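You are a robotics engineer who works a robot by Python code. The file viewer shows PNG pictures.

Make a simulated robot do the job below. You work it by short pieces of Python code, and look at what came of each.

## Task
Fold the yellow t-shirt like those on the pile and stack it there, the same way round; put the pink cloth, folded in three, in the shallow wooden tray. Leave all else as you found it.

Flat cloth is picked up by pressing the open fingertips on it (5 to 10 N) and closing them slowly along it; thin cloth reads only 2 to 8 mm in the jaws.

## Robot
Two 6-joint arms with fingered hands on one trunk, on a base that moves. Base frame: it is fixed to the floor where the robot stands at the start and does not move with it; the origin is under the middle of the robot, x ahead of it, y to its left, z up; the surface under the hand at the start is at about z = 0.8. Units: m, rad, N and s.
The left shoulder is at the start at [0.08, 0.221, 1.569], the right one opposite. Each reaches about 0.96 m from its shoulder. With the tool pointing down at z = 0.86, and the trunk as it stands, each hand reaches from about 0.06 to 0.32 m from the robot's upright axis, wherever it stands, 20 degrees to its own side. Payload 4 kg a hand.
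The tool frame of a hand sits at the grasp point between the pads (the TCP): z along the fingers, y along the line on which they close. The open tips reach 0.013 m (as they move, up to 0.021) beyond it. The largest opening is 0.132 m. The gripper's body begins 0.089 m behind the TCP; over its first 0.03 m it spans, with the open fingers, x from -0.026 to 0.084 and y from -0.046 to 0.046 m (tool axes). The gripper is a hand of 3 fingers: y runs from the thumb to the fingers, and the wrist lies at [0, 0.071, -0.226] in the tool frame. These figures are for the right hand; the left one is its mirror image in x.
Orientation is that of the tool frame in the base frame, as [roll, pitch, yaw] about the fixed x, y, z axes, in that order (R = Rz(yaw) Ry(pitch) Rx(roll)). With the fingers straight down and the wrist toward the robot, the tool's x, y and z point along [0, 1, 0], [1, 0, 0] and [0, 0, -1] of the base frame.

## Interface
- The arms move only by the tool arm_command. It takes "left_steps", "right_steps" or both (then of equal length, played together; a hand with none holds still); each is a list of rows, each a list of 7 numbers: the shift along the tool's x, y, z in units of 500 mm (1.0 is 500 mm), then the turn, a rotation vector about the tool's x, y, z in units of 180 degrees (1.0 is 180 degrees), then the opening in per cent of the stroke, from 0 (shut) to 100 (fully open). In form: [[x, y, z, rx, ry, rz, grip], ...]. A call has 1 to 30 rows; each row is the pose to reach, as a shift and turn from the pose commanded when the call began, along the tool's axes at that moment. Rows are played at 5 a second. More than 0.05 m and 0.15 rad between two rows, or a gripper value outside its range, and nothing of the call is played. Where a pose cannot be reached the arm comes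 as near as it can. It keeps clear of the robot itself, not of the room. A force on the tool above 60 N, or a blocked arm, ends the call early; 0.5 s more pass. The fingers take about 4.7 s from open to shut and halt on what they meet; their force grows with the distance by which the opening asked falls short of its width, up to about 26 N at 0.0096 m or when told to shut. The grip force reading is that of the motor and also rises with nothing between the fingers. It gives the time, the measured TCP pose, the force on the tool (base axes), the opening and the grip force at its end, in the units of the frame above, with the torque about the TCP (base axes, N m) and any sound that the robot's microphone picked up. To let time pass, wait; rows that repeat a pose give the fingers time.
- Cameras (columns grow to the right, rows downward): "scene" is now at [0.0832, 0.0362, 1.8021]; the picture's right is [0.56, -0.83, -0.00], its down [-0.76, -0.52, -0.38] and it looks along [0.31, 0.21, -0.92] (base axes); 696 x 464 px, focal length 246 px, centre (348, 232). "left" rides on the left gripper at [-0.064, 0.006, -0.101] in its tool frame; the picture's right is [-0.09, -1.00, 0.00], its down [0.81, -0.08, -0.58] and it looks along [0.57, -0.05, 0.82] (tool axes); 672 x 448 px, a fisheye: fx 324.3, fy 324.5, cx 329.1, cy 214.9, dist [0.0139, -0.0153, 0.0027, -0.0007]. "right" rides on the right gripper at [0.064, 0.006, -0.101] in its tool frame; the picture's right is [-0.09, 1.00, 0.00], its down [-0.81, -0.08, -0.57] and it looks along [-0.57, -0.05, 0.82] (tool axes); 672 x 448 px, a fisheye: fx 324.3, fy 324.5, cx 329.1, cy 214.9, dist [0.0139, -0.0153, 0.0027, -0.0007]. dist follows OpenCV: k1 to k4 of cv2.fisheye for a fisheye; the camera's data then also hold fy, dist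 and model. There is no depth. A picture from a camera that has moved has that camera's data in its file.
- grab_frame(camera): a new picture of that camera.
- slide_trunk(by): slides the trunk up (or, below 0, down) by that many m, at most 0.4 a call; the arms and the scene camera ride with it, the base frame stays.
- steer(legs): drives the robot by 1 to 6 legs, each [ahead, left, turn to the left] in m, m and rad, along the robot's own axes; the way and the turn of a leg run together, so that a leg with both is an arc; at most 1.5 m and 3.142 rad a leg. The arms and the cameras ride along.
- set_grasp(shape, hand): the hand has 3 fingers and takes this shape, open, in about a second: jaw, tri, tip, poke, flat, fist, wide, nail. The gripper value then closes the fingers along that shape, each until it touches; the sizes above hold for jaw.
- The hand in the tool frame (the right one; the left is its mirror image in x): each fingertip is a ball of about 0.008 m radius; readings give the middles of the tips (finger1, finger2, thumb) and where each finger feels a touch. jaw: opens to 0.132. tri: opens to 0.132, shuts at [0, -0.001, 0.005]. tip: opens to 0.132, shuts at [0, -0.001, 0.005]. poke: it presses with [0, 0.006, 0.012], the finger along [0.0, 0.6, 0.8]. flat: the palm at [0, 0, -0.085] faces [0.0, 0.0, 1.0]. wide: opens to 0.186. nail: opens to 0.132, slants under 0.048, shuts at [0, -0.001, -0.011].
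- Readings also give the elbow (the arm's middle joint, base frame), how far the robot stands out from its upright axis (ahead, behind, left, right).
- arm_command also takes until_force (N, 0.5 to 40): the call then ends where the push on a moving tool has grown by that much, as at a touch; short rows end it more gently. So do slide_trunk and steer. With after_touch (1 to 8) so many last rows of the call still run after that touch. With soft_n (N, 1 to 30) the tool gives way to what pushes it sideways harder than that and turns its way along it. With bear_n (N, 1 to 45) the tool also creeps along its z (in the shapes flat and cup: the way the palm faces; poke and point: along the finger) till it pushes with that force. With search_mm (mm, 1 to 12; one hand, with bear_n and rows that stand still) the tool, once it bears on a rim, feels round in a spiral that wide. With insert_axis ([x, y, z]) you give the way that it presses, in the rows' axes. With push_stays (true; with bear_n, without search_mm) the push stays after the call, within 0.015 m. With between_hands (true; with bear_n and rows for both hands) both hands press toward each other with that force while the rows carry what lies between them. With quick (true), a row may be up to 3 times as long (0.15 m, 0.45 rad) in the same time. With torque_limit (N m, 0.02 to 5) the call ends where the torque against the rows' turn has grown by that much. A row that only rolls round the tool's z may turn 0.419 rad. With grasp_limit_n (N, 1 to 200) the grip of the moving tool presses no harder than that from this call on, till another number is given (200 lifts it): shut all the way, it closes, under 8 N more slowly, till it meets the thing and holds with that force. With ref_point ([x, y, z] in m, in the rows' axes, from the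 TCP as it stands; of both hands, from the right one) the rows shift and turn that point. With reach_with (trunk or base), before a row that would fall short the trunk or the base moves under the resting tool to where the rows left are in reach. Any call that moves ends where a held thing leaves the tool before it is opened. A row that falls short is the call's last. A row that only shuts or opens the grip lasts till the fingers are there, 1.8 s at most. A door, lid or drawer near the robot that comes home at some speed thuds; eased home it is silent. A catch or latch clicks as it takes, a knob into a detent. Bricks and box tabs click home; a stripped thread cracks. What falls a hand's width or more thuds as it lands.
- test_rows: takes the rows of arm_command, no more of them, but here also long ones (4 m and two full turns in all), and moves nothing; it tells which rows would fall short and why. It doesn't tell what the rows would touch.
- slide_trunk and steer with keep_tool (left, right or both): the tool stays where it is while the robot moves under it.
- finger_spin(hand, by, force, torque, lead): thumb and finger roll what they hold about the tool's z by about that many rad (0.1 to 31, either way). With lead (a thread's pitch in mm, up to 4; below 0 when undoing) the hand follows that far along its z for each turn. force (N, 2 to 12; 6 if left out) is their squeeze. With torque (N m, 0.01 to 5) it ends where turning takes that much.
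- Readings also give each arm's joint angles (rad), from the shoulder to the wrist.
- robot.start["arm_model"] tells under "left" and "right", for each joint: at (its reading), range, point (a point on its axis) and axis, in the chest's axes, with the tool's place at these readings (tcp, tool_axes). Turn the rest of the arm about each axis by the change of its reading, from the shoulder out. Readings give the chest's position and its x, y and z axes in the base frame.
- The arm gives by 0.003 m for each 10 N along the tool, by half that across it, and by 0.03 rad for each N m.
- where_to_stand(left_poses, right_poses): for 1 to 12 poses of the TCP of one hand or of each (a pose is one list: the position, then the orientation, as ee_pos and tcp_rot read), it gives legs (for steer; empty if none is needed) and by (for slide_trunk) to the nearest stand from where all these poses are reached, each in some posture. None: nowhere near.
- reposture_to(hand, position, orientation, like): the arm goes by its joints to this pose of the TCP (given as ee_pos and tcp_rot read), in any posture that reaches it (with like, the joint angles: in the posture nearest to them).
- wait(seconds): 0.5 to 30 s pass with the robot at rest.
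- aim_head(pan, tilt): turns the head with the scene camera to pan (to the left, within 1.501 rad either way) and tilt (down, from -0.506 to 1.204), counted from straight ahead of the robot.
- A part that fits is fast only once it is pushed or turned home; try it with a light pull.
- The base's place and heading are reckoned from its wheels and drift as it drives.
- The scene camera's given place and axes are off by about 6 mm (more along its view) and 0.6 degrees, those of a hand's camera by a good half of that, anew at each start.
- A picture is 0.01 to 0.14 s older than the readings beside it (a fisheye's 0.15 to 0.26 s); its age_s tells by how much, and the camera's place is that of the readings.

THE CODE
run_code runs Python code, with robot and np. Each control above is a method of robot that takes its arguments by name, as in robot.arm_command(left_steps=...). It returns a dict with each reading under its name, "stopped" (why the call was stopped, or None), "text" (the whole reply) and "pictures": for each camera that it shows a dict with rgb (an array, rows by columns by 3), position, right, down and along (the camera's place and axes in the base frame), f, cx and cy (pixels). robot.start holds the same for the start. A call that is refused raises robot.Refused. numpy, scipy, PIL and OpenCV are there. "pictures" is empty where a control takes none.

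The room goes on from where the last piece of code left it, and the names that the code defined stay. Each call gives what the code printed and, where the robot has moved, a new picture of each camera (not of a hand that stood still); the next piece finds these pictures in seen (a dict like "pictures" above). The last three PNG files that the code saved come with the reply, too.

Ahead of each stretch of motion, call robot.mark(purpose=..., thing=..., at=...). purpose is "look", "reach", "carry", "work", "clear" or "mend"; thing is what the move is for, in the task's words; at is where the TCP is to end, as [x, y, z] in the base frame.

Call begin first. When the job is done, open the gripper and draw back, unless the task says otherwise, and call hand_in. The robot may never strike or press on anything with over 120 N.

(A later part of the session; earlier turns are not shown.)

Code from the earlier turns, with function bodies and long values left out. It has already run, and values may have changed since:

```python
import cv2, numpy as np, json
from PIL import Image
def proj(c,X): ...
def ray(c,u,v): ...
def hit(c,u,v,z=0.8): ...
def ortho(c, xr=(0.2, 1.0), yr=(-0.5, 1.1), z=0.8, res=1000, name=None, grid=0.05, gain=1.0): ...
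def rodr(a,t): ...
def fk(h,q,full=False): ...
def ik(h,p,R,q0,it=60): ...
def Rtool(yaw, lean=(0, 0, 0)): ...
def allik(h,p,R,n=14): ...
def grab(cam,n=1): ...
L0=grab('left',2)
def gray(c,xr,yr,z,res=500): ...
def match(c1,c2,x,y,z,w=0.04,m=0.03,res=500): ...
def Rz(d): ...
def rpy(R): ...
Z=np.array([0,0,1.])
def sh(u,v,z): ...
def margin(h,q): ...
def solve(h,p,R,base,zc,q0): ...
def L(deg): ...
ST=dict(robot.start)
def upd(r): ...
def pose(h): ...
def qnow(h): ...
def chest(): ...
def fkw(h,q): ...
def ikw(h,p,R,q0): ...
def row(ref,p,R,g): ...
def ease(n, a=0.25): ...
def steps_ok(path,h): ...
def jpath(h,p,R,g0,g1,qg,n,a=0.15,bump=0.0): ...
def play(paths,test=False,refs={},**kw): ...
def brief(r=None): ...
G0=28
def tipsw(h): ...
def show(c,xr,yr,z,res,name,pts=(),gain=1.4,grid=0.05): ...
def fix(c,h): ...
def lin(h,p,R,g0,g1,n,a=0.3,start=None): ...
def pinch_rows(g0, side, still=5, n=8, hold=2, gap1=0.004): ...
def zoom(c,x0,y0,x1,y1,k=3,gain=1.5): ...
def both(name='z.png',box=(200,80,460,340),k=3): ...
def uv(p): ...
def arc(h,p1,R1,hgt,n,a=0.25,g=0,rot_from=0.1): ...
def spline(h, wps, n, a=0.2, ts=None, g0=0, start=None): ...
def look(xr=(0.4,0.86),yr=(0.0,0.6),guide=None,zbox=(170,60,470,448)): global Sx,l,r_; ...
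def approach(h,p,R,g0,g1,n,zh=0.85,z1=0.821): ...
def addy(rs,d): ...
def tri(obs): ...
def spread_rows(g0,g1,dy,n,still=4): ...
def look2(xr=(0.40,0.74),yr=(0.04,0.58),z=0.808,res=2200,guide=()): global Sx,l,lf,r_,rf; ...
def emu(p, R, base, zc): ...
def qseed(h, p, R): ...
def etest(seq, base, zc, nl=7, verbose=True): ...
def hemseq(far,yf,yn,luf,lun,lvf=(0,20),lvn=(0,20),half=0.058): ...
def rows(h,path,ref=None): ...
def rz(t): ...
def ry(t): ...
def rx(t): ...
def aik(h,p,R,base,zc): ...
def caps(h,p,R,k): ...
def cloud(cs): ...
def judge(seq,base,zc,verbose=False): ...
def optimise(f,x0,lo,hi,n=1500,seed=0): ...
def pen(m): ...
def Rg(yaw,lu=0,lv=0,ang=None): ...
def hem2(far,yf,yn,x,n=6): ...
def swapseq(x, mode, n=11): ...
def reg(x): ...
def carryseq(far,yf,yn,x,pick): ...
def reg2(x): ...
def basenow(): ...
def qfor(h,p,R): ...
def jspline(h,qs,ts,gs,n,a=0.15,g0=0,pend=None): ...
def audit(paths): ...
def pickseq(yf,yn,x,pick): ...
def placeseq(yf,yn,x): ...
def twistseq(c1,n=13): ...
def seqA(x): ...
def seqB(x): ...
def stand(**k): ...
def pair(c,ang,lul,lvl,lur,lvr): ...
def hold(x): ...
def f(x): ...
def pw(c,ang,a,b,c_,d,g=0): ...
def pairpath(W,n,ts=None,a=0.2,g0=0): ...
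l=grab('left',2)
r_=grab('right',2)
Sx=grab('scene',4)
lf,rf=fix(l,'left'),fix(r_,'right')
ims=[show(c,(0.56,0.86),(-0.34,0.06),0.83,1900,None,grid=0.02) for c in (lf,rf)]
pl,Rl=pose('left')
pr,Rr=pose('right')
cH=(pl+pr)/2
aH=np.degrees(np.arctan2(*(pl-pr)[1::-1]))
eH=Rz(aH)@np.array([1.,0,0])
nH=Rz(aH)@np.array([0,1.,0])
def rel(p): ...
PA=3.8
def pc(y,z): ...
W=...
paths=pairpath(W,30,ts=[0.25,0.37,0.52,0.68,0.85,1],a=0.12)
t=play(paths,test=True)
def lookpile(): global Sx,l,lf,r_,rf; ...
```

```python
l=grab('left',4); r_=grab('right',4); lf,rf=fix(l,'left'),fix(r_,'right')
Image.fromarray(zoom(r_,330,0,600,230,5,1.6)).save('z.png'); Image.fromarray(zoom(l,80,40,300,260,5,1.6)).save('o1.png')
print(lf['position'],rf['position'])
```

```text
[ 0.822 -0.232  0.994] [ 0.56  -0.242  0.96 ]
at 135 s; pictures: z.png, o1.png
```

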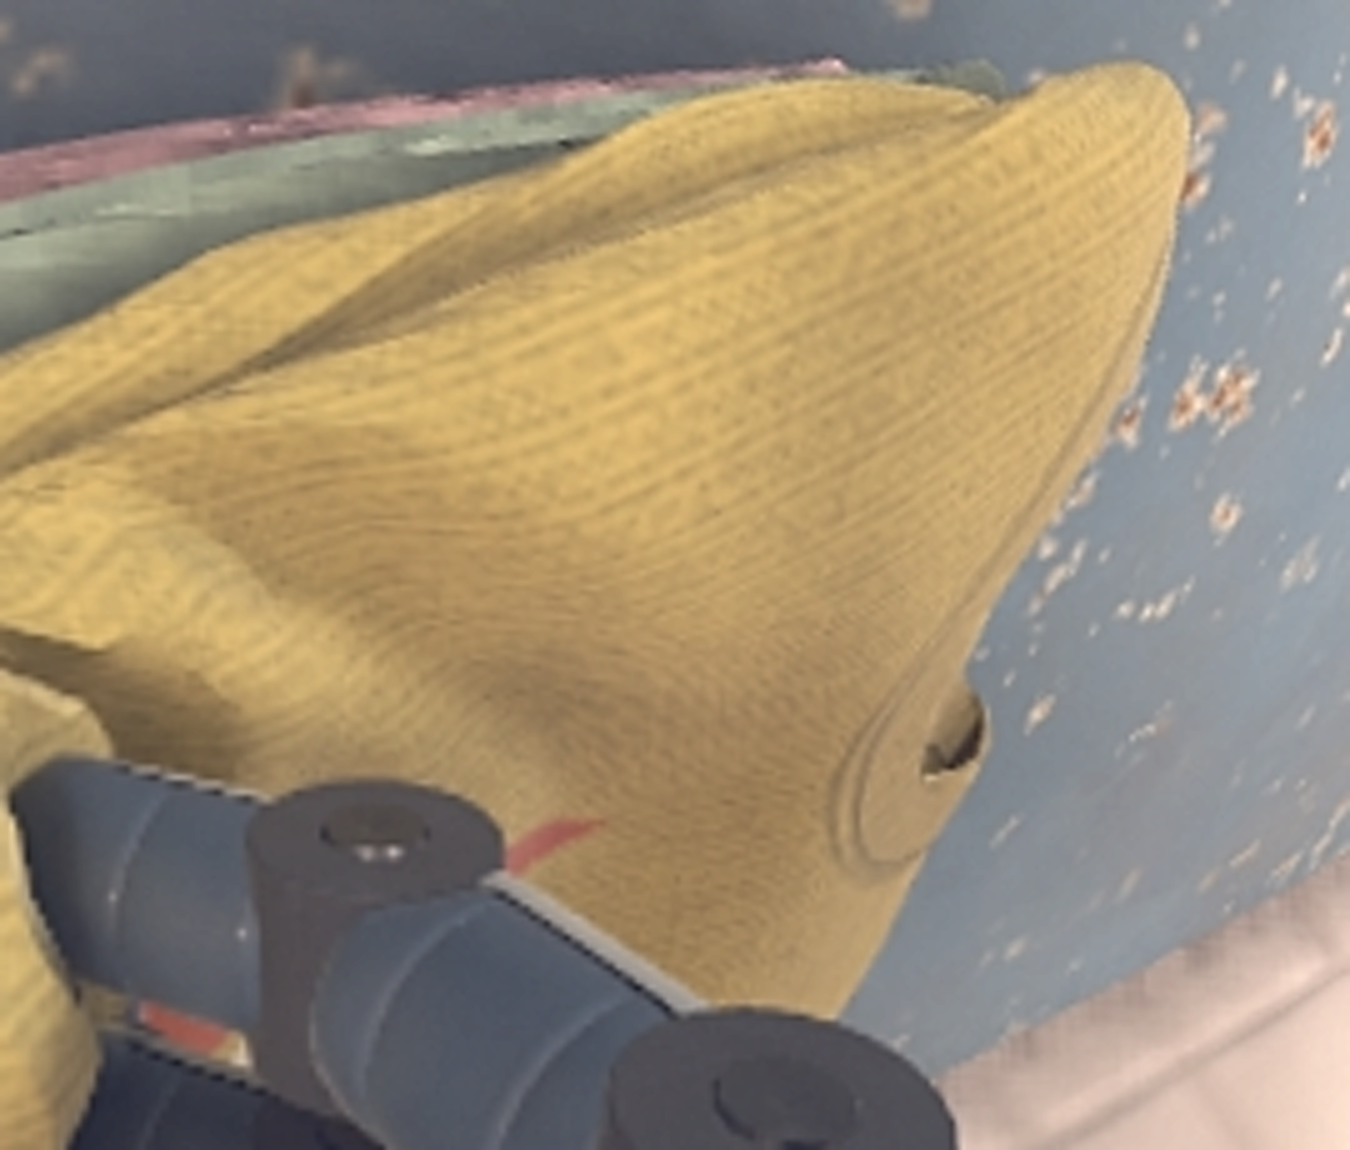

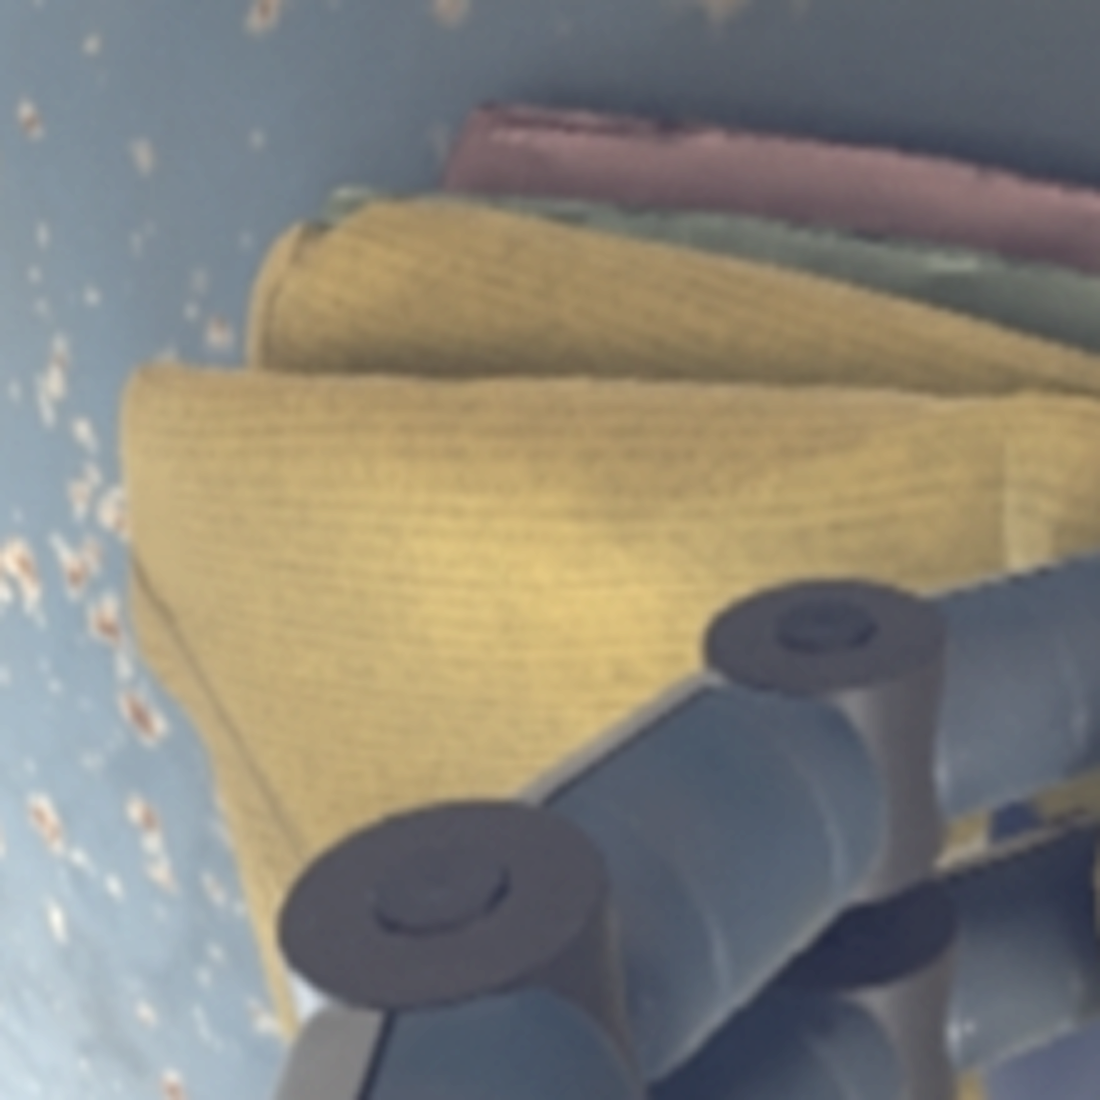

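```python
W=[pw(pc(-0.233,0.876),PA,-5,-21,-21,-22,0),pw(pc(-0.245,0.869),PA,-5,-22,-21,-23,6),pw(pc(-0.252,0.870),PA,-5,-18,-21,-19,18),pw(pc(-0.272,0.876),PA,-5,-10,-21,-11,27),pw(pc(-0.300,0.883),PA,-6,-3,-21,-5,32),pw(pc(-0.305,0.95),PA,-8,3,-22,-5,34)]
paths=pairpath(W,20,a=0.12); audit(paths); t=play(paths,test=True); print(t)
if t.startswith('every'):
    robot.mark(purpose='carry',thing='yellow t-shirt',at=list(W[1]['left'][0]))
    r=play(paths); brief(); lookpile()
```

```text
clear [0.016 0.017 0.019 0.021 0.023 0.025 0.026 0.026 0.026 0.026 0.025 0.025 0.025 0.026 0.027 0.026 0.024 0.022 0.022 0.022]
low {'left': array([0.873, 0.869, 0.864, 0.86 , 0.856, 0.853, 0.851, 0.85 , 0.849, 0.85 , 0.853, 0.856, 0.858, 0.858, 0.86 , 0.869, 0.888, 0.912, 0.928, 0.934]), 'right': array([0.869, 0.866, 0.861, 0.857, 0.853, 0.85 , 0.848, 0.847, 0.846, 0.847, 0.85 , 0.853, 0.854, 0.854, 0.856, 0.865, 0.883, 0.907, 0.924, 0.93 ])}
steps [array([0.024, 0.048]), array([0.024, 0.048])]
every row is in reach
left fingertips at the last pose, as now bent (base frame): [[0.781, -0.289, 0.947], [0.758, -0.292, 0.943], [0.77, -0.31, 0.95]]
right fingertips at the last pose, as now bent (base frame): [[0.65, -0.297, 0.943], [0.672, -0.297, 0.952], [0.661, -0.316, 0.95]]
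t 139.6 stopped None chest [0.2094, -0.0432, 1.5389] base [0.2074, -0.0444, -0.406]
left [0.7692, -0.3021, 0.9499] [-3.092, 0.138, -3.067] F [0.0, 0.2, 0.5] gap 0.0425 gf 0.0 q [-0.356  0.34   1.262  0.468 -0.984  2.222] 
    tips [[-0.0129, 0.03, 0.006], [0.0112, 0.0299, 0.0052], [-0.0006, -0.0311, 0.0045]]
right [0.6597, -0.3087, 0.9501] [3.047, 0.386, -3.114] F [-2.0, 0.2, -0.5] gap 0.0425 gf 0.1 q [-0.454 -0.01   1.696 -0.627 -1.354 -1.401] 
    tips [[0.0128, 0.0296, 0.0044], [-0.012, 0.03, 0.0042], [0.0004, -0.0307, 0.0049]]
at 140 s; pictures: scene, right, left, o2.png, o1.png
```

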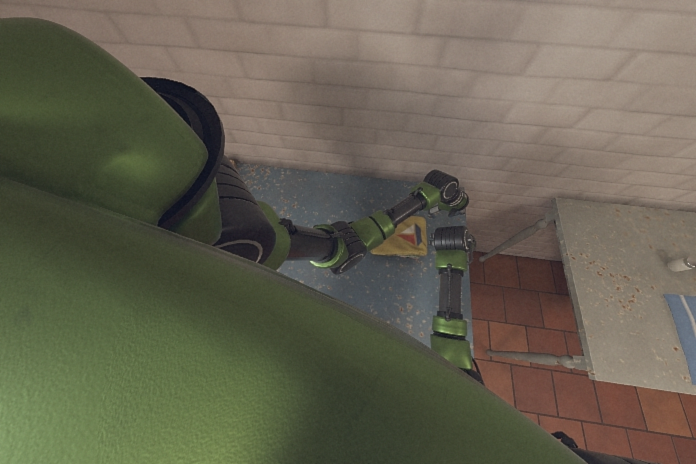

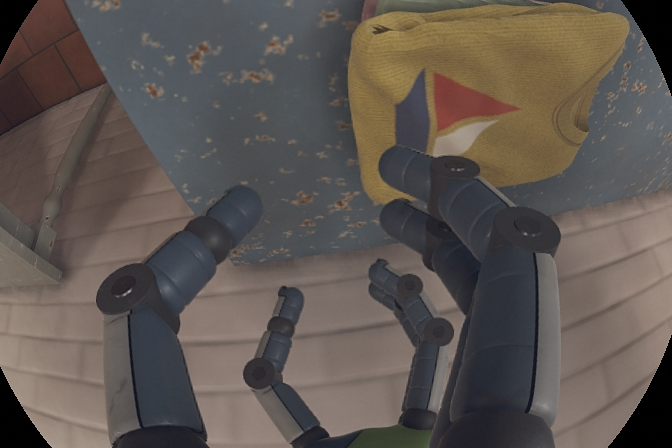

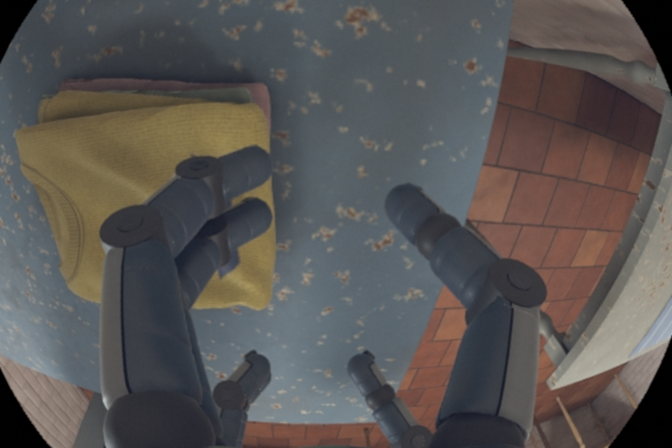

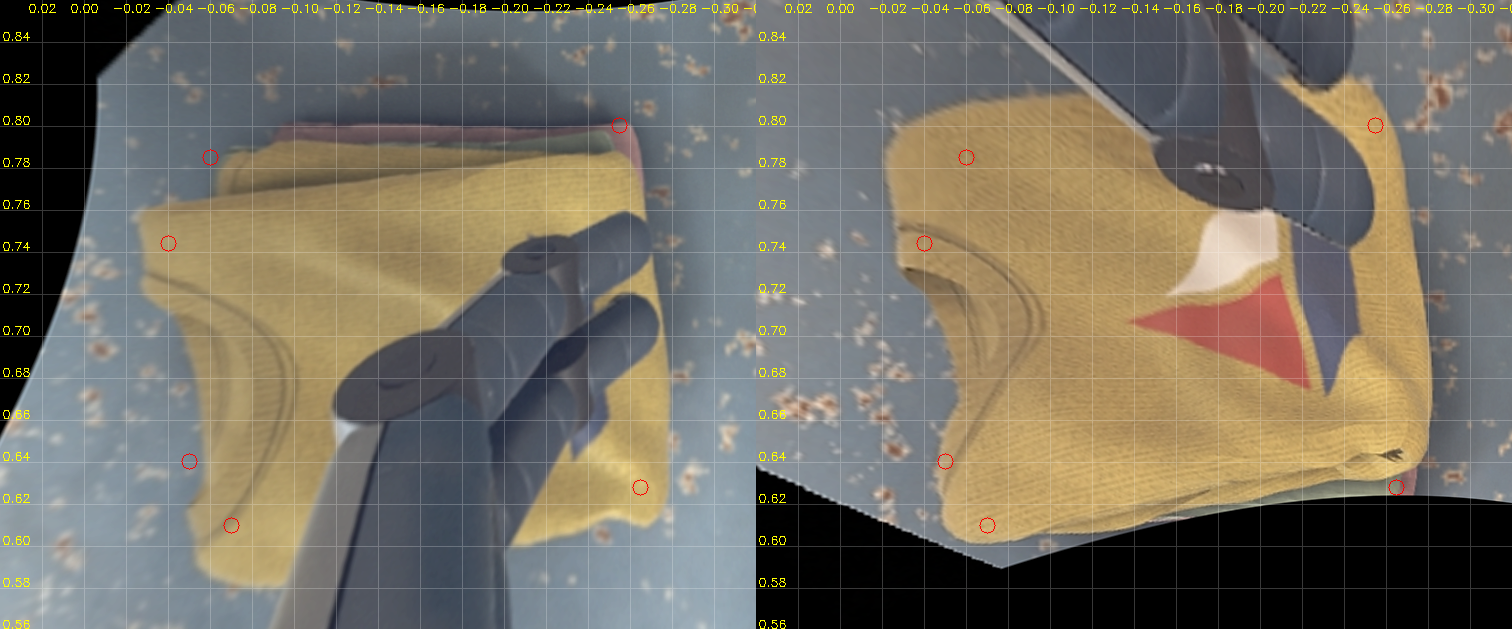

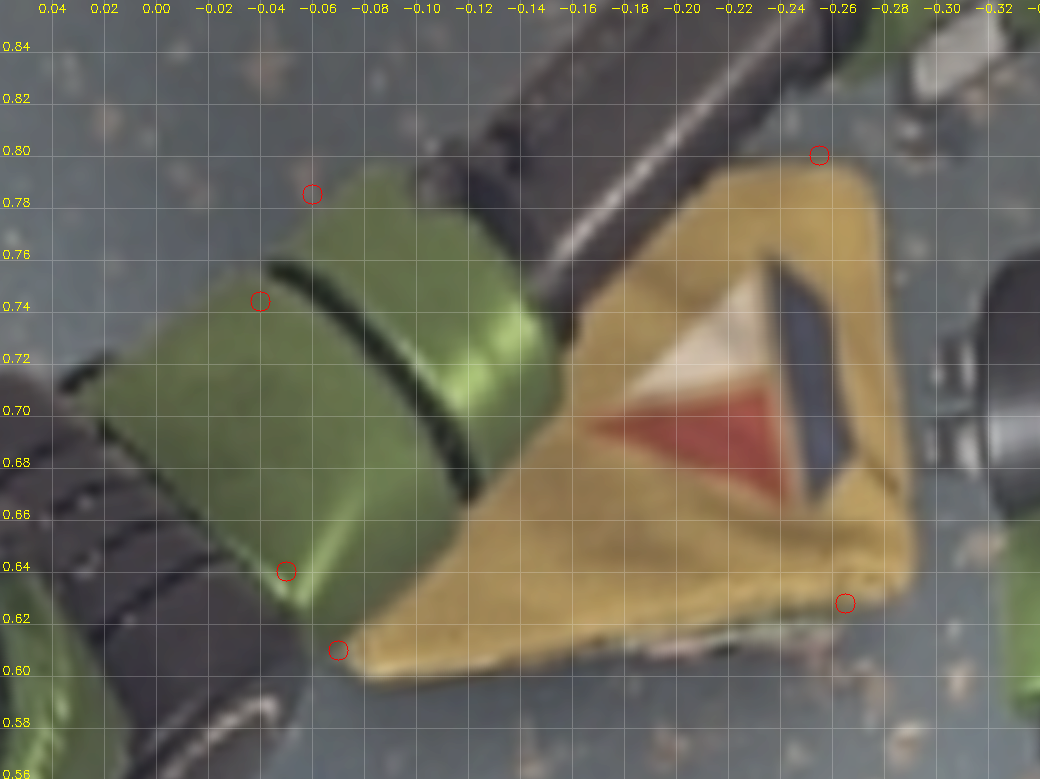

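```python
for nm,c,u,v in (('left wall',L0,600,248),('left wall',L0,660,245)): print(nm,hit(c,u,v,0.0))
bn,zcn=basenow(); Bm=Rz(bn[2]); B0=np.array([bn[0],bn[1],0])
tL=B0+Bm@np.array([0.385,0.30,0.975]); tR=B0+Bm@np.array([0.40,0.02,0.995]); yw=bn[2]+174
paths={'left':spline('left',[(np.array([0.745,-0.17,0.99]),Rg(118,-6,4,PA),32),(tL,Rtool(yw),G0)],20,ts=[0.42,1],g0=34),
       'right':spline('right',[(np.array([0.625,-0.275,0.985]),Rg(115,-14,-6,PA),32),(tR,Rtool(yw),G0)],20,ts=[0.42,1],g0=34)}
audit(paths); t=play(paths,test=True); print(t)
if t.startswith('every'):
    robot.mark(purpose='clear',thing='yellow t-shirt',at=list(tL))
    r=play(paths); brief(); lookpile(); Image.fromarray(zoom(l,180,180,560,448,3.6,1.5)).save('z.png')
```

```text
left wall [-1.193  1.262  0.   ]
left wall [-1.936  1.217  0.   ]
clear [0.023 0.026 0.031 0.038 0.041 0.044 0.048 0.053 0.059 0.064 0.07  0.076 0.083 0.091 0.1   0.109 0.118 0.124 0.128 0.129]
low {'left': array([0.935, 0.937, 0.942, 0.948, 0.955, 0.961, 0.967, 0.971, 0.974, 0.976, 0.977, 0.977, 0.976, 0.974, 0.972, 0.969, 0.966, 0.964, 0.962, 0.962]), 'right': array([0.931, 0.934, 0.938, 0.943, 0.95 , 0.956, 0.961, 0.966, 0.97 , 0.973, 0.976, 0.977, 0.979, 0.98 , 0.981, 0.981, 0.982, 0.982, 0.982, 0.982])}
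steps [array([0.03 , 0.063]), array([0.012, 0.074])]
every row is in reach
left fingertips at the last pose, as now bent (base frame): [[0.66, 0.104, 0.968], [0.648, 0.083, 0.969], [0.707, 0.064, 0.969]]
right fingertips at the last pose, as now bent (base frame): [[0.551, -0.18, 0.99], [0.563, -0.159, 0.99], [0.61, -0.199, 0.99]]
t 144.1 stopped None chest [0.2082, -0.0416, 1.5389] base [0.2074, -0.0444, -0.406]
left [0.6803, 0.08, 0.9743] [3.136, -0.005, -2.084] F [-0.2, 0.4, -0.1] gap 0.0363 gf 0.1 q [ 0.36  -0.347  2.108  0.321 -1.141  2.644] 
    tips [[-0.0133, 0.0268, 0.0049], [0.0115, 0.0268, 0.0046], [0.0007, -0.0283, 0.005]]
right [0.5838, -0.1836, 0.9951] [3.142, 0.0, -2.08] F [-0.8, -0.2, 0.9] gap 0.0363 gf 0.0 q [-0.78  -0.063  1.916 -0.527 -1.388 -2.292] 
    tips [[0.012, 0.027, 0.0042], [-0.0126, 0.0273, 0.0049], [0.0002, -0.0279, 0.005]]
at 144 s; pictures: scene, right, left, o2.png, o1.png, z.png
```

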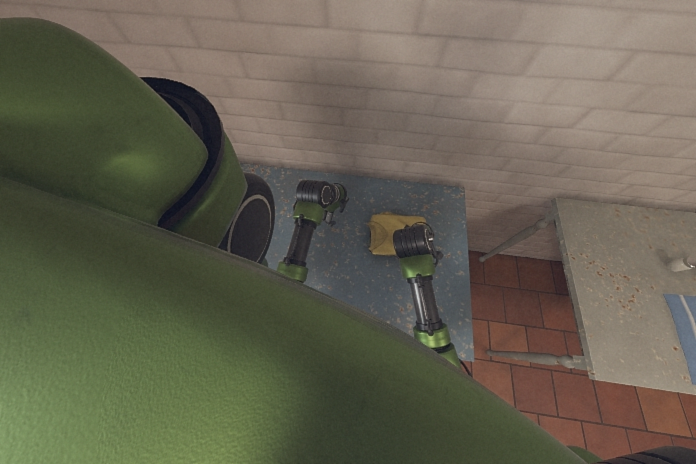

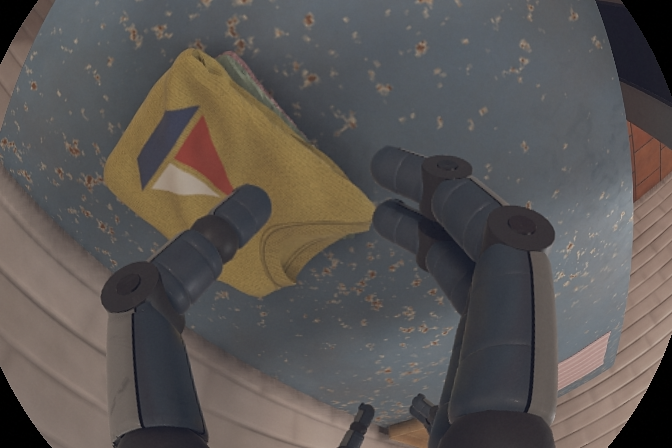

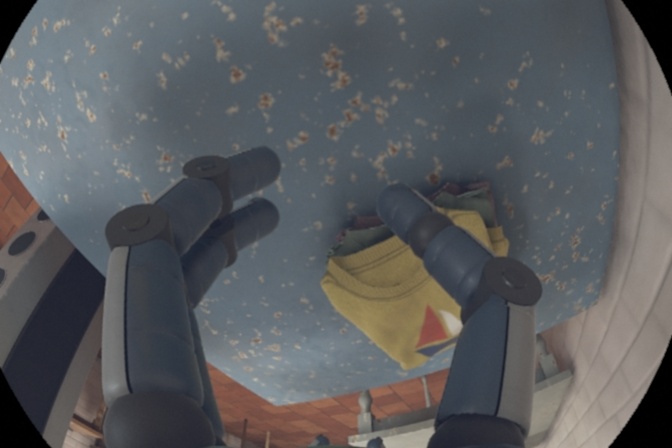

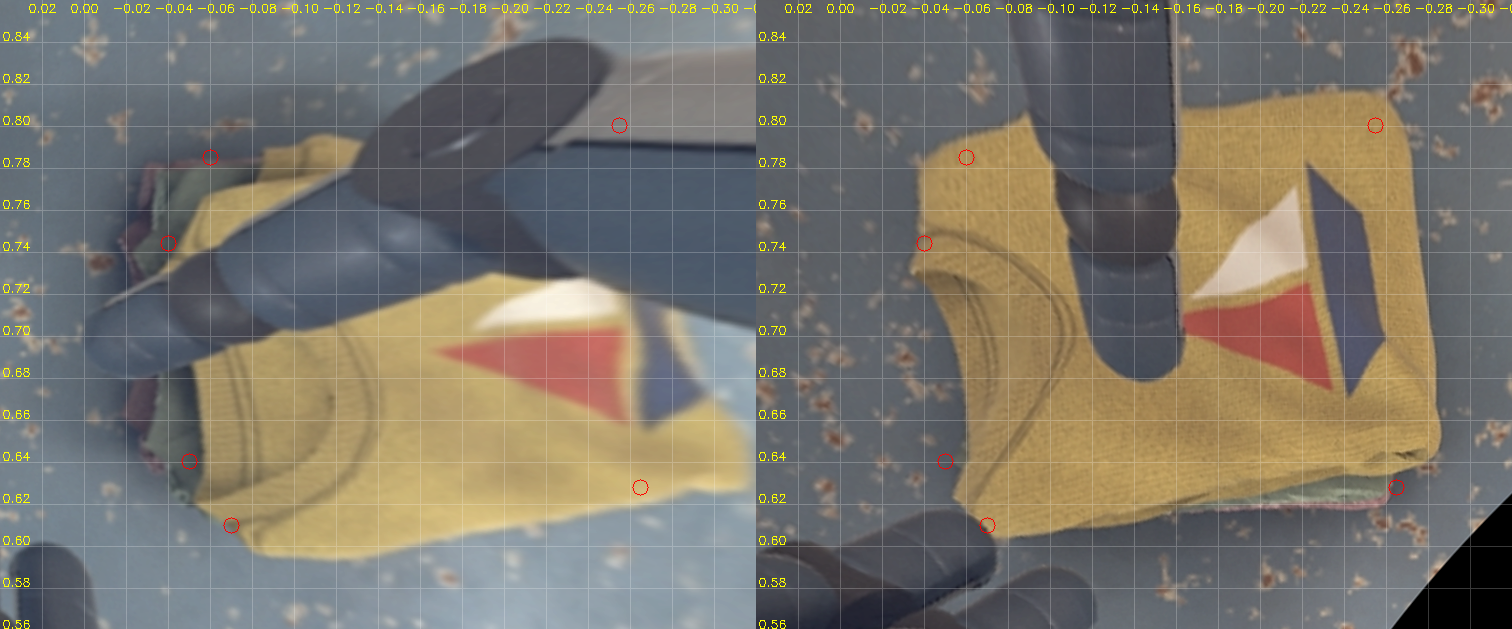

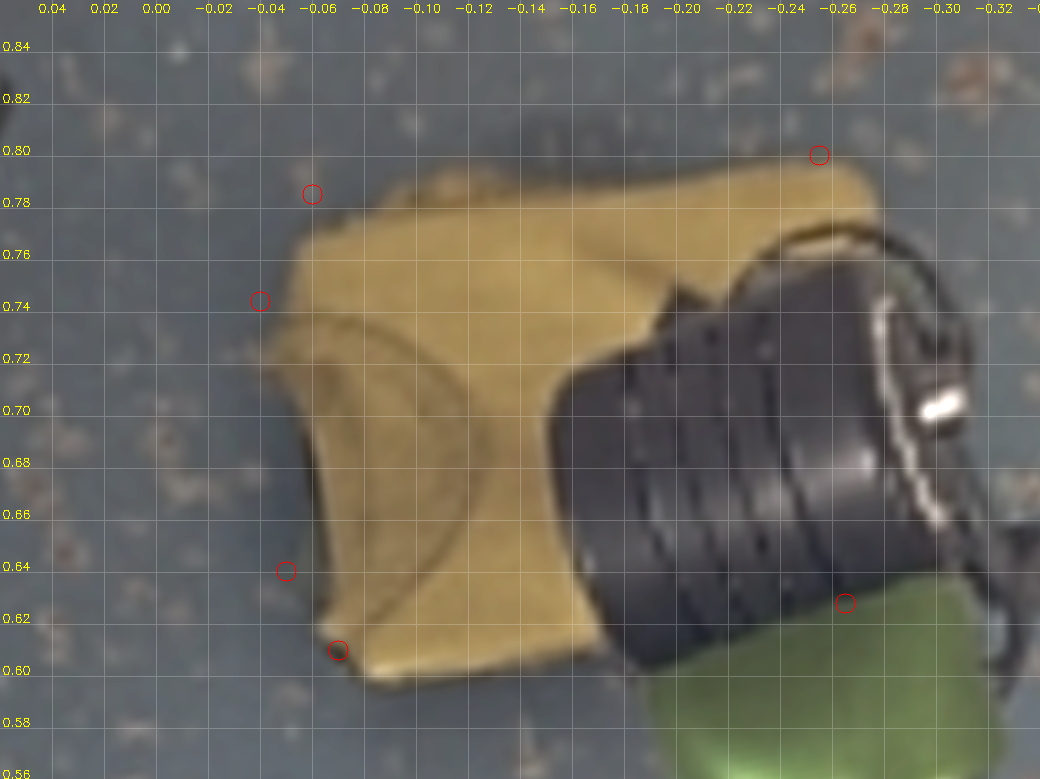

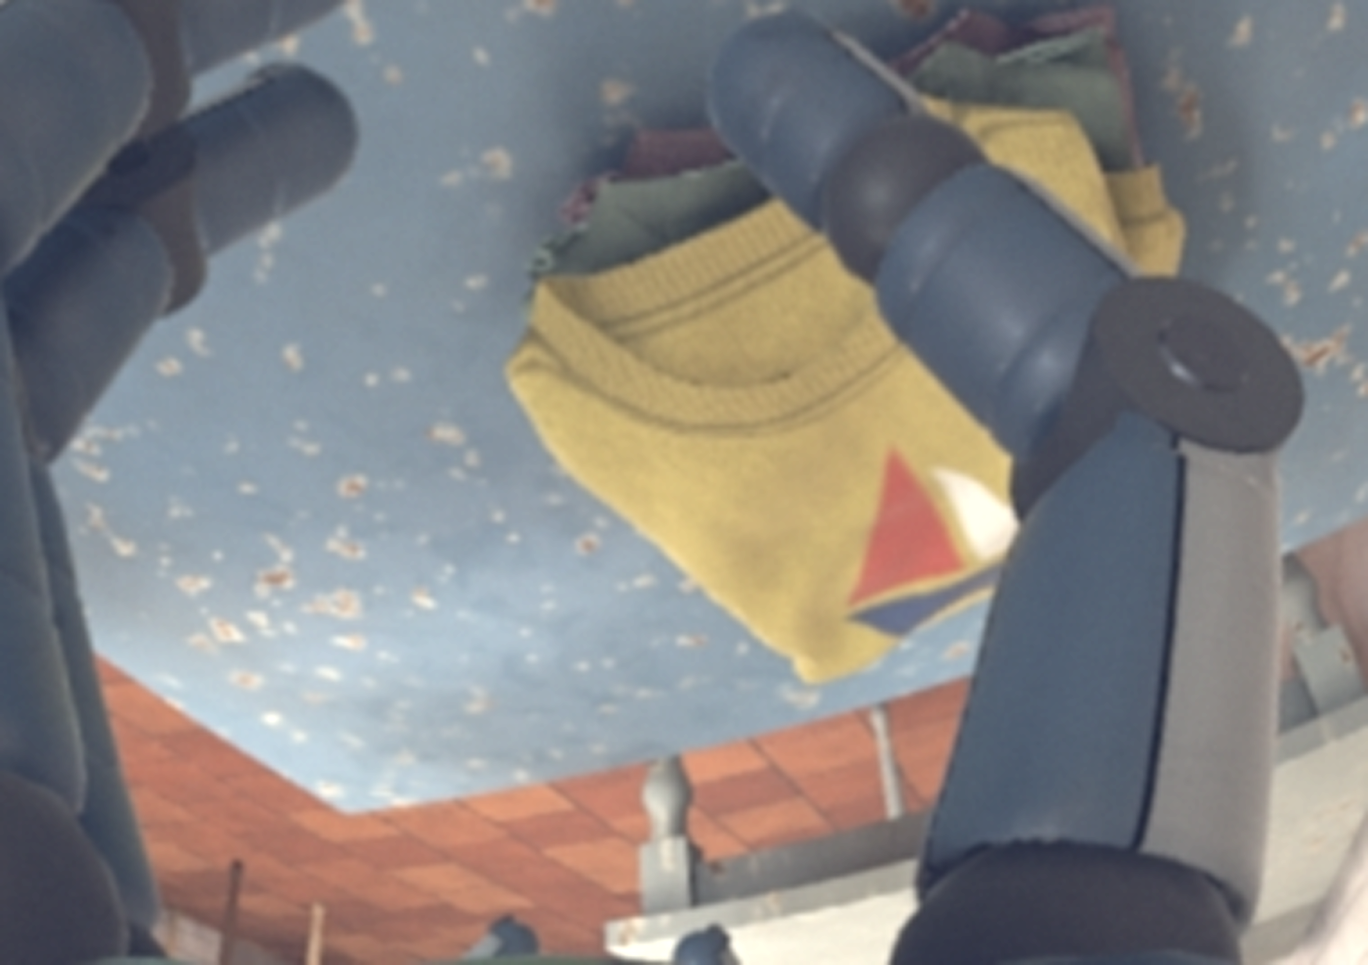

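```python
for nm,a,b in (('red base near',(416,350),(203,116)),('hull near tip',(415,352),(198,105)),('fold near corner',(406,369),(193,49)),('neck bottom',(378,300),(258,243)),('collar near tip',(329,258),(371,228)),('far shoulder',(478,212),(258,297))):
    print(nm,tri([(lf,*a),(rf,*b)]))
Image.fromarray(zoom(r_,90,30,400,310,4,1.5)).save('z.png')
```

```text
red base near (array([ 0.663, -0.233,  0.864]), [[1.2, 0.3], [2.0, -0.8]])
hull near tip (array([ 0.66 , -0.242,  0.862]), [[1.5, 0.4], [2.6, -1.1]])
fold near corner (array([ 0.636, -0.278,  0.864]), [[-0.5, -0.2], [-0.9, 0.4]])
neck bottom (array([ 0.672, -0.114,  0.881]), [[25.3, 7.8], [29.4, -8.0]])
collar near tip (array([ 0.62 , -0.054,  0.844]), [[0.3, -0.0], [0.3, -0.1]])
far shoulder (array([ 0.767, -0.05 ,  0.858]), [[3.3, 0.9], [2.4, -1.3]])
at 144 s; pictures: z.png
```

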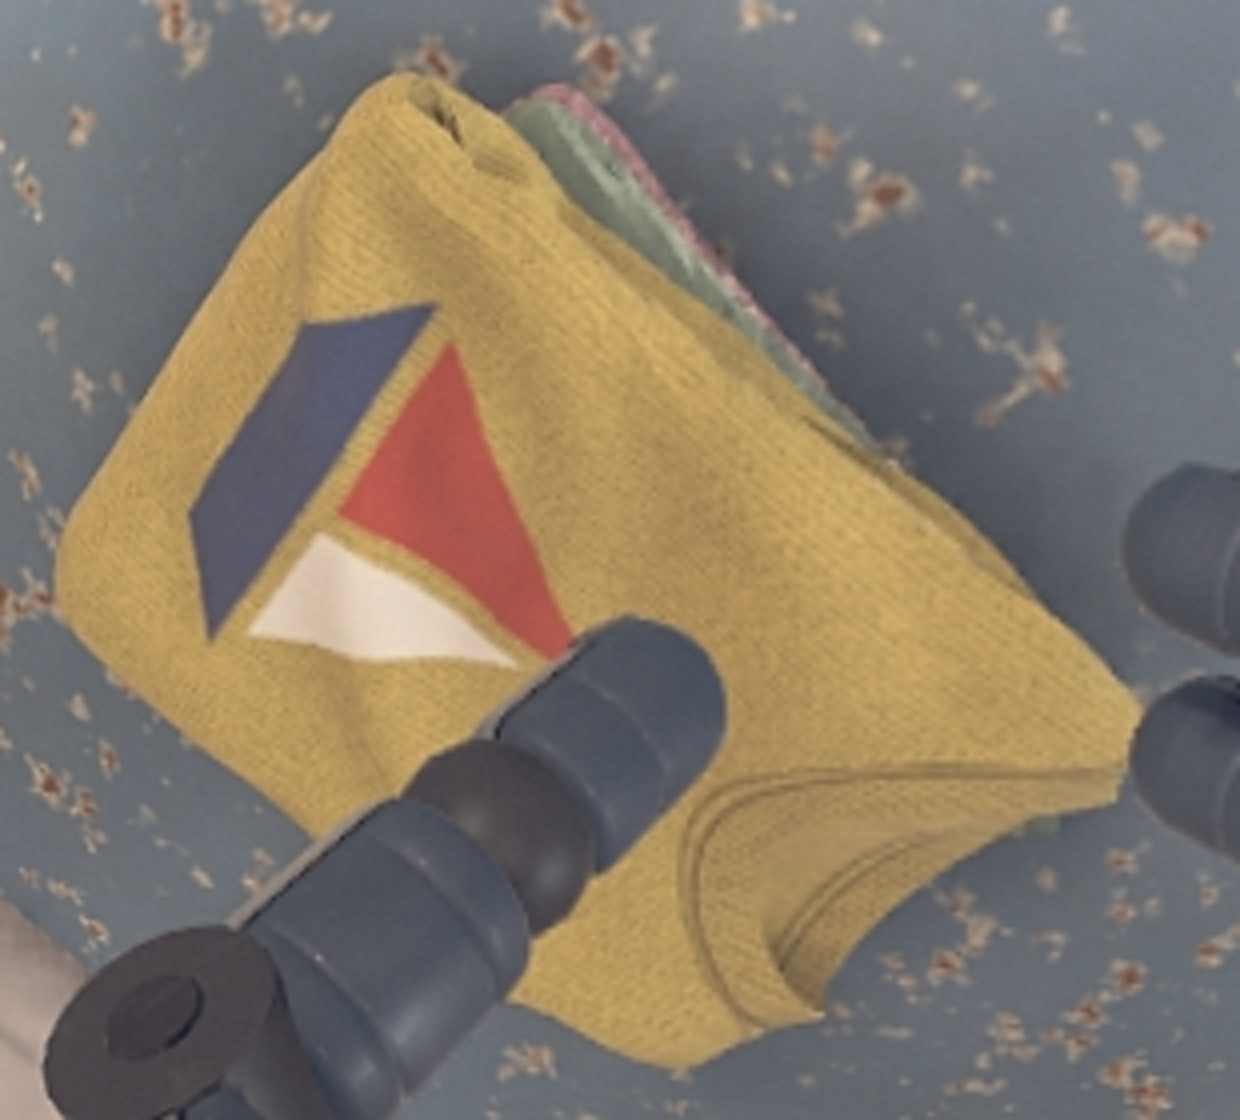

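```python
def leg_to(x,y,a):
    b=ST['robot x, y, heading']; t=np.radians(a)-b[2]; m=b[2]+t/2; k=1 if abs(t)<1e-6 else (t/2)/np.sin(t/2)
    d=rz(m).T@np.array([x-b[0],y-b[1],0])*k; return [float(d[0]),float(d[1]),float(t)]
lg=leg_to(0.04,0.60,3.4); print(lg)
robot.mark(purpose='reach',thing='pink cloth',at=[0.41,0.92,0.91])
r=upd(robot.steer(legs=[lg])); brief()
if r['stopped'] is None:
    r=upd(robot.slide_trunk(by=-0.07)); brief()
look2(xr=(0.2,0.98),yr=(0.52,1.06),z=0.801,res=1500)
```

```text
[-0.27853301929002044, 0.6113753381007465, 0.4653411945678072]
t 147.6 stopped None chest [0.0477, 0.5971, 1.5389] base [0.0484, 0.5922, 0.081]
left [0.4067, 0.9254, 0.9742] [3.138, -0.007, -1.59] F [-0.3, -0.1, 0.4] gap 0.0363 gf 0.1 q [ 0.354 -0.349  2.11   0.318 -1.14   2.648] 
    tips [[-0.0133, 0.0268, 0.0049], [0.0115, 0.0268, 0.0046], [0.0007, -0.0283, 0.005]]
right [0.4463, 0.6475, 0.9956] [-3.14, -0.003, -1.587] F [-0.9, 0.1, 0.7] gap 0.0363 gf 0.0 q [-0.778 -0.066  1.92  -0.527 -1.388 -2.293] 
    tips [[0.012, 0.027, 0.0042], [-0.0126, 0.0273, 0.0049], [0.0002, -0.0279, 0.005]]
t 148.9 stopped None chest [0.0501, 0.5929, 1.4682] base [0.0487, 0.5918, 0.081]
left [0.4083, 0.9237, 0.9049] [3.136, -0.005, -1.59] F [0.7, -0.4, -0.8] gap 0.0363 gf 0.1 q [ 0.36  -0.347  2.112  0.321 -1.145  2.644] 
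    tips [[-0.0133, 0.0268, 0.0049], [0.0115, 0.0268, 0.0046], [0.0007, -0.0283, 0.005]]
right [0.4479, 0.646, 0.9256] [-3.142, 0.0, -1.586] F [-0.2, 0.1, 0.7] gap 0.0363 gf 0.1 q [-0.782 -0.063  1.92  -0.527 -1.391 -2.292] 
    tips [[0.012, 0.027, 0.0042], [-0.0126, 0.0273, 0.0049], [0.0002, -0.0279, 0.005]]
at 149 s; pictures: scene, right, left, o1.png, o2.png, z.png
```

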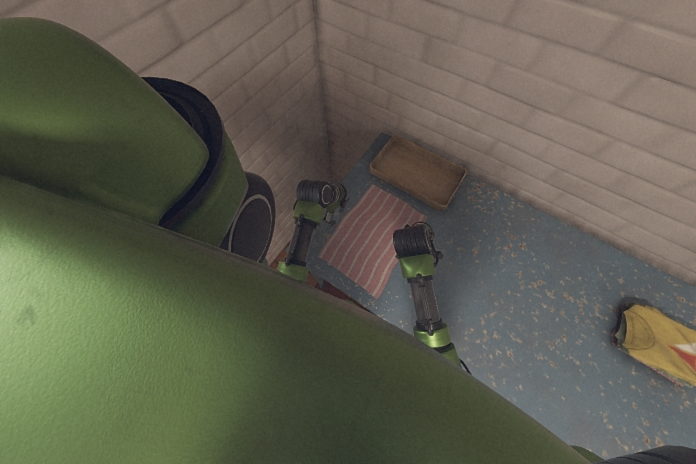

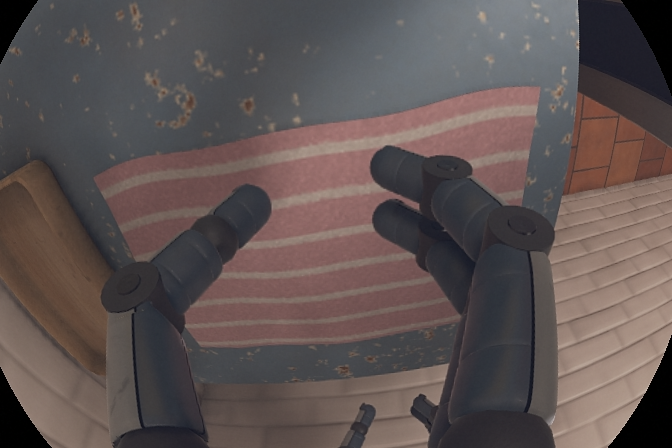

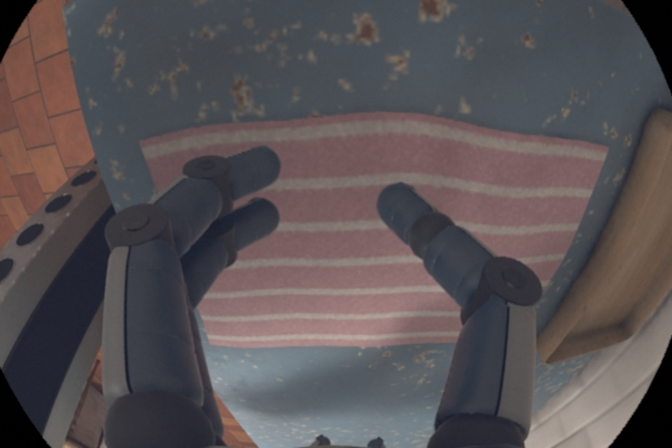

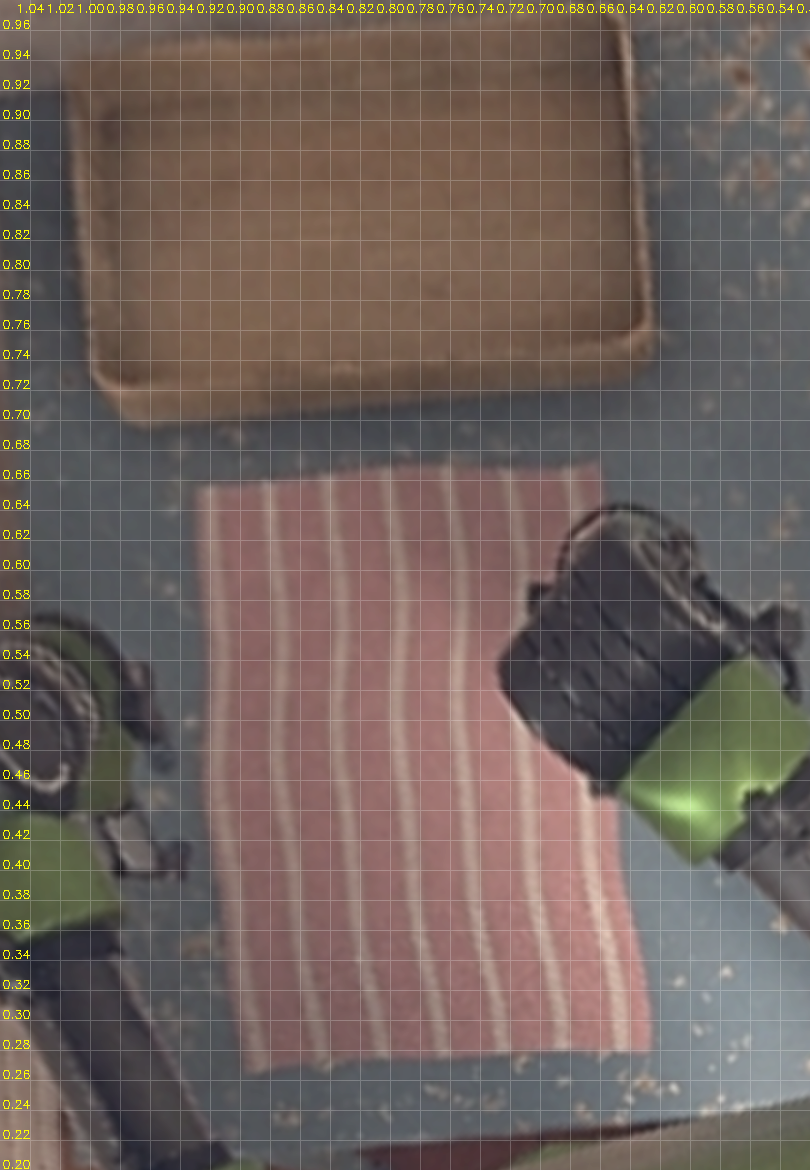

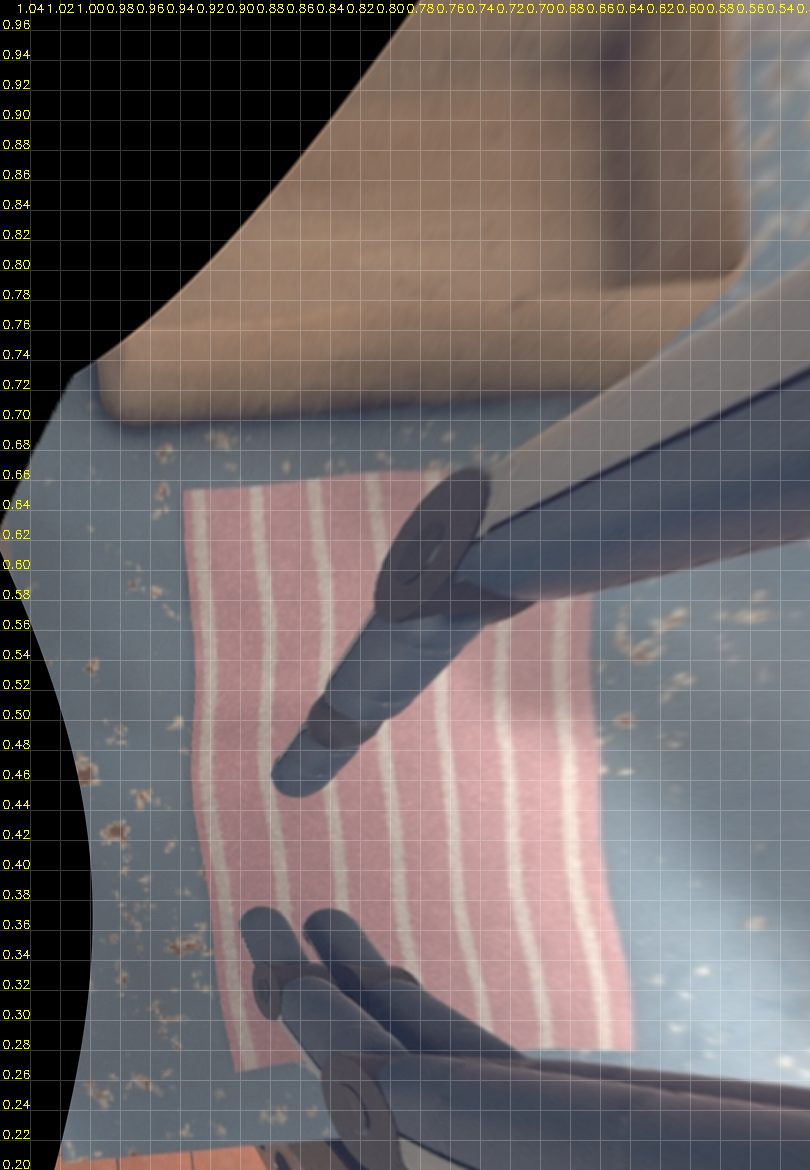

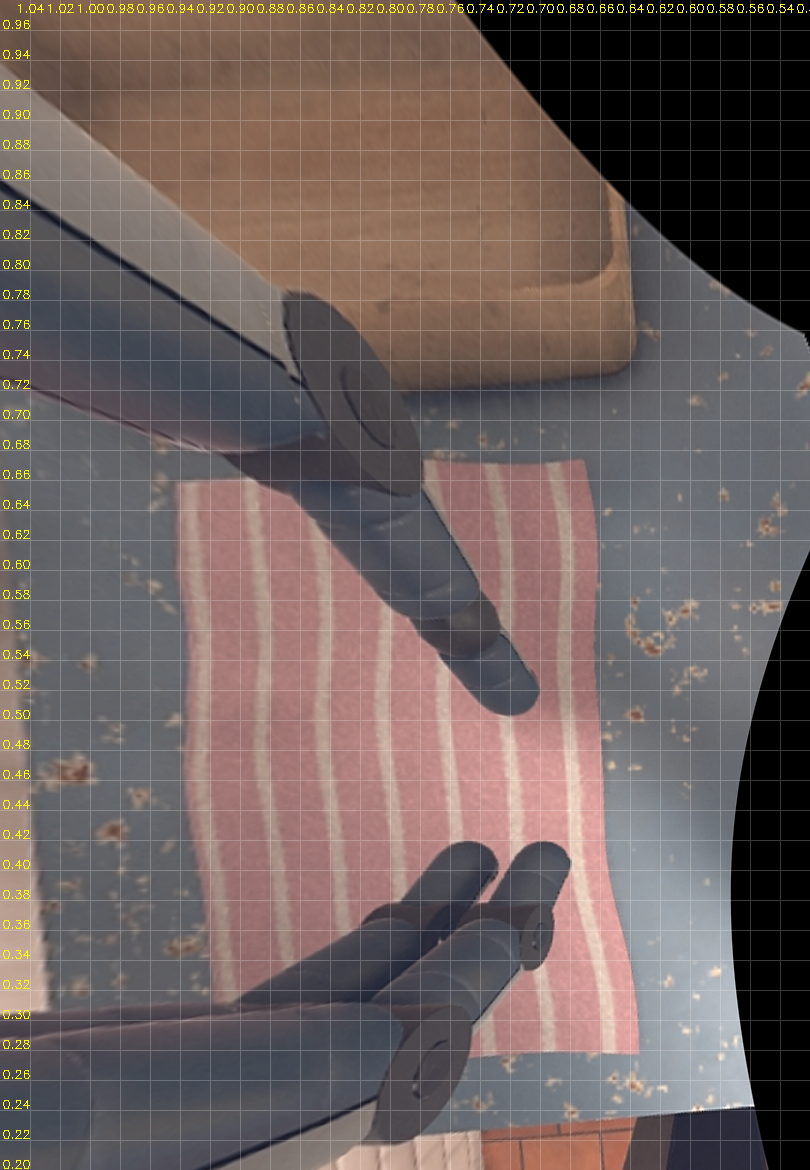

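```python
th=3.2; O=np.array([0.2725,0.769,0]); U=Rz(th)@np.array([1.,0,0]); V=Rz(th)@np.array([0,1.,0])
RL=Rtool(177); RR_=Rtool(180)
pL=np.array([0.6535,0.914,0])+RL[:,1]*0.028; pR=np.array([0.666,0.695,0])+RR_[:,1]*0.028
print(uv(pL),uv(pR),aik('left',pL+Z*0.815,RL,*basenow())[:2],aik('right',pR+Z*0.815,RR_,*basenow())[:2])
paths={'left':approach('left',pL,RL,G0,G0,11,zh=0.853),'right':approach('right',pR,RR_,G0,G0,11,zh=0.853)}
audit(paths); t=play(paths,test=True); print(t)
def tipcheck():
    global l,r_
    l=grab('left'); r_=grab('right'); ims=[]
    for h,c in (('left',l),('right',r_)):
        p=pose(h)[0]; ims.append(show(fix(c,h),(p[0]-0.09,p[0]+0.09),(p[1]-0.09,p[1]+0.09),0.802,3500,None,tipsw(h),grid=0.02)[:628,:628])
    Image.fromarray(np.hstack(ims)).save('o2.png')
if t.startswith('every'):
    robot.mark(purpose='reach',thing='pink cloth',at=list(pL+Z*0.814))
    r=play(paths); brief(); tipcheck()
```

```text
[0.361 0.127 0.   ] [ 0.361 -0.094  0.   ] (array([ 0.141,  0.23 ,  1.241,  0.245, -0.805,  2.758]), np.float64(0.09357296552270256)) (array([-0.561,  0.472,  0.88 , -0.546, -0.837, -2.235]), np.float64(0.040060743683274946))
clear [0.128 0.12  0.11  0.1   0.092 0.086 0.081 0.078 0.077 0.076 0.076]
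low {'left': array([0.89 , 0.885, 0.877, 0.869, 0.86 , 0.851, 0.841, 0.83 , 0.819, 0.811, 0.808]), 'right': array([0.91 , 0.901, 0.889, 0.877, 0.865, 0.853, 0.841, 0.829, 0.818, 0.811, 0.808])}
steps [array([0.039, 0.006]), array([0.036, 0.003])]
every row is in reach
left fingertips at the last pose, as now bent (base frame): [[0.599, 0.929, 0.816], [0.598, 0.905, 0.816], [0.653, 0.914, 0.816]]
right fingertips at the last pose, as now bent (base frame): [[0.611, 0.682, 0.816], [0.611, 0.706, 0.816], [0.666, 0.694, 0.816]]
t 151.5 stopped None chest [0.0524, 0.5934, 1.4685] base [0.0487, 0.5917, 0.081]
left [0.6257, 0.9152, 0.8203] [-3.142, -0.002, -1.621] F [-0.3, 0.3, -0.4] gap 0.0363 gf 0.1 q [ 0.141  0.208  1.293  0.237 -0.833  2.77 ] 
    tips [[-0.0133, 0.0268, 0.0049], [0.0115, 0.0268, 0.0046], [0.0007, -0.0283, 0.005]]
right [0.6386, 0.6941, 0.8208] [3.138, 0.0, -1.569] F [-0.7, -0.3, 1.1] gap 0.0363 gf 0.1 q [-0.562  0.443  0.951 -0.524 -0.873 -2.265] 
    tips [[0.012, 0.027, 0.0042], [-0.0126, 0.0273, 0.0049], [0.0002, -0.0279, 0.005]]
at 152 s; pictures: scene, right, left, o2.png
```

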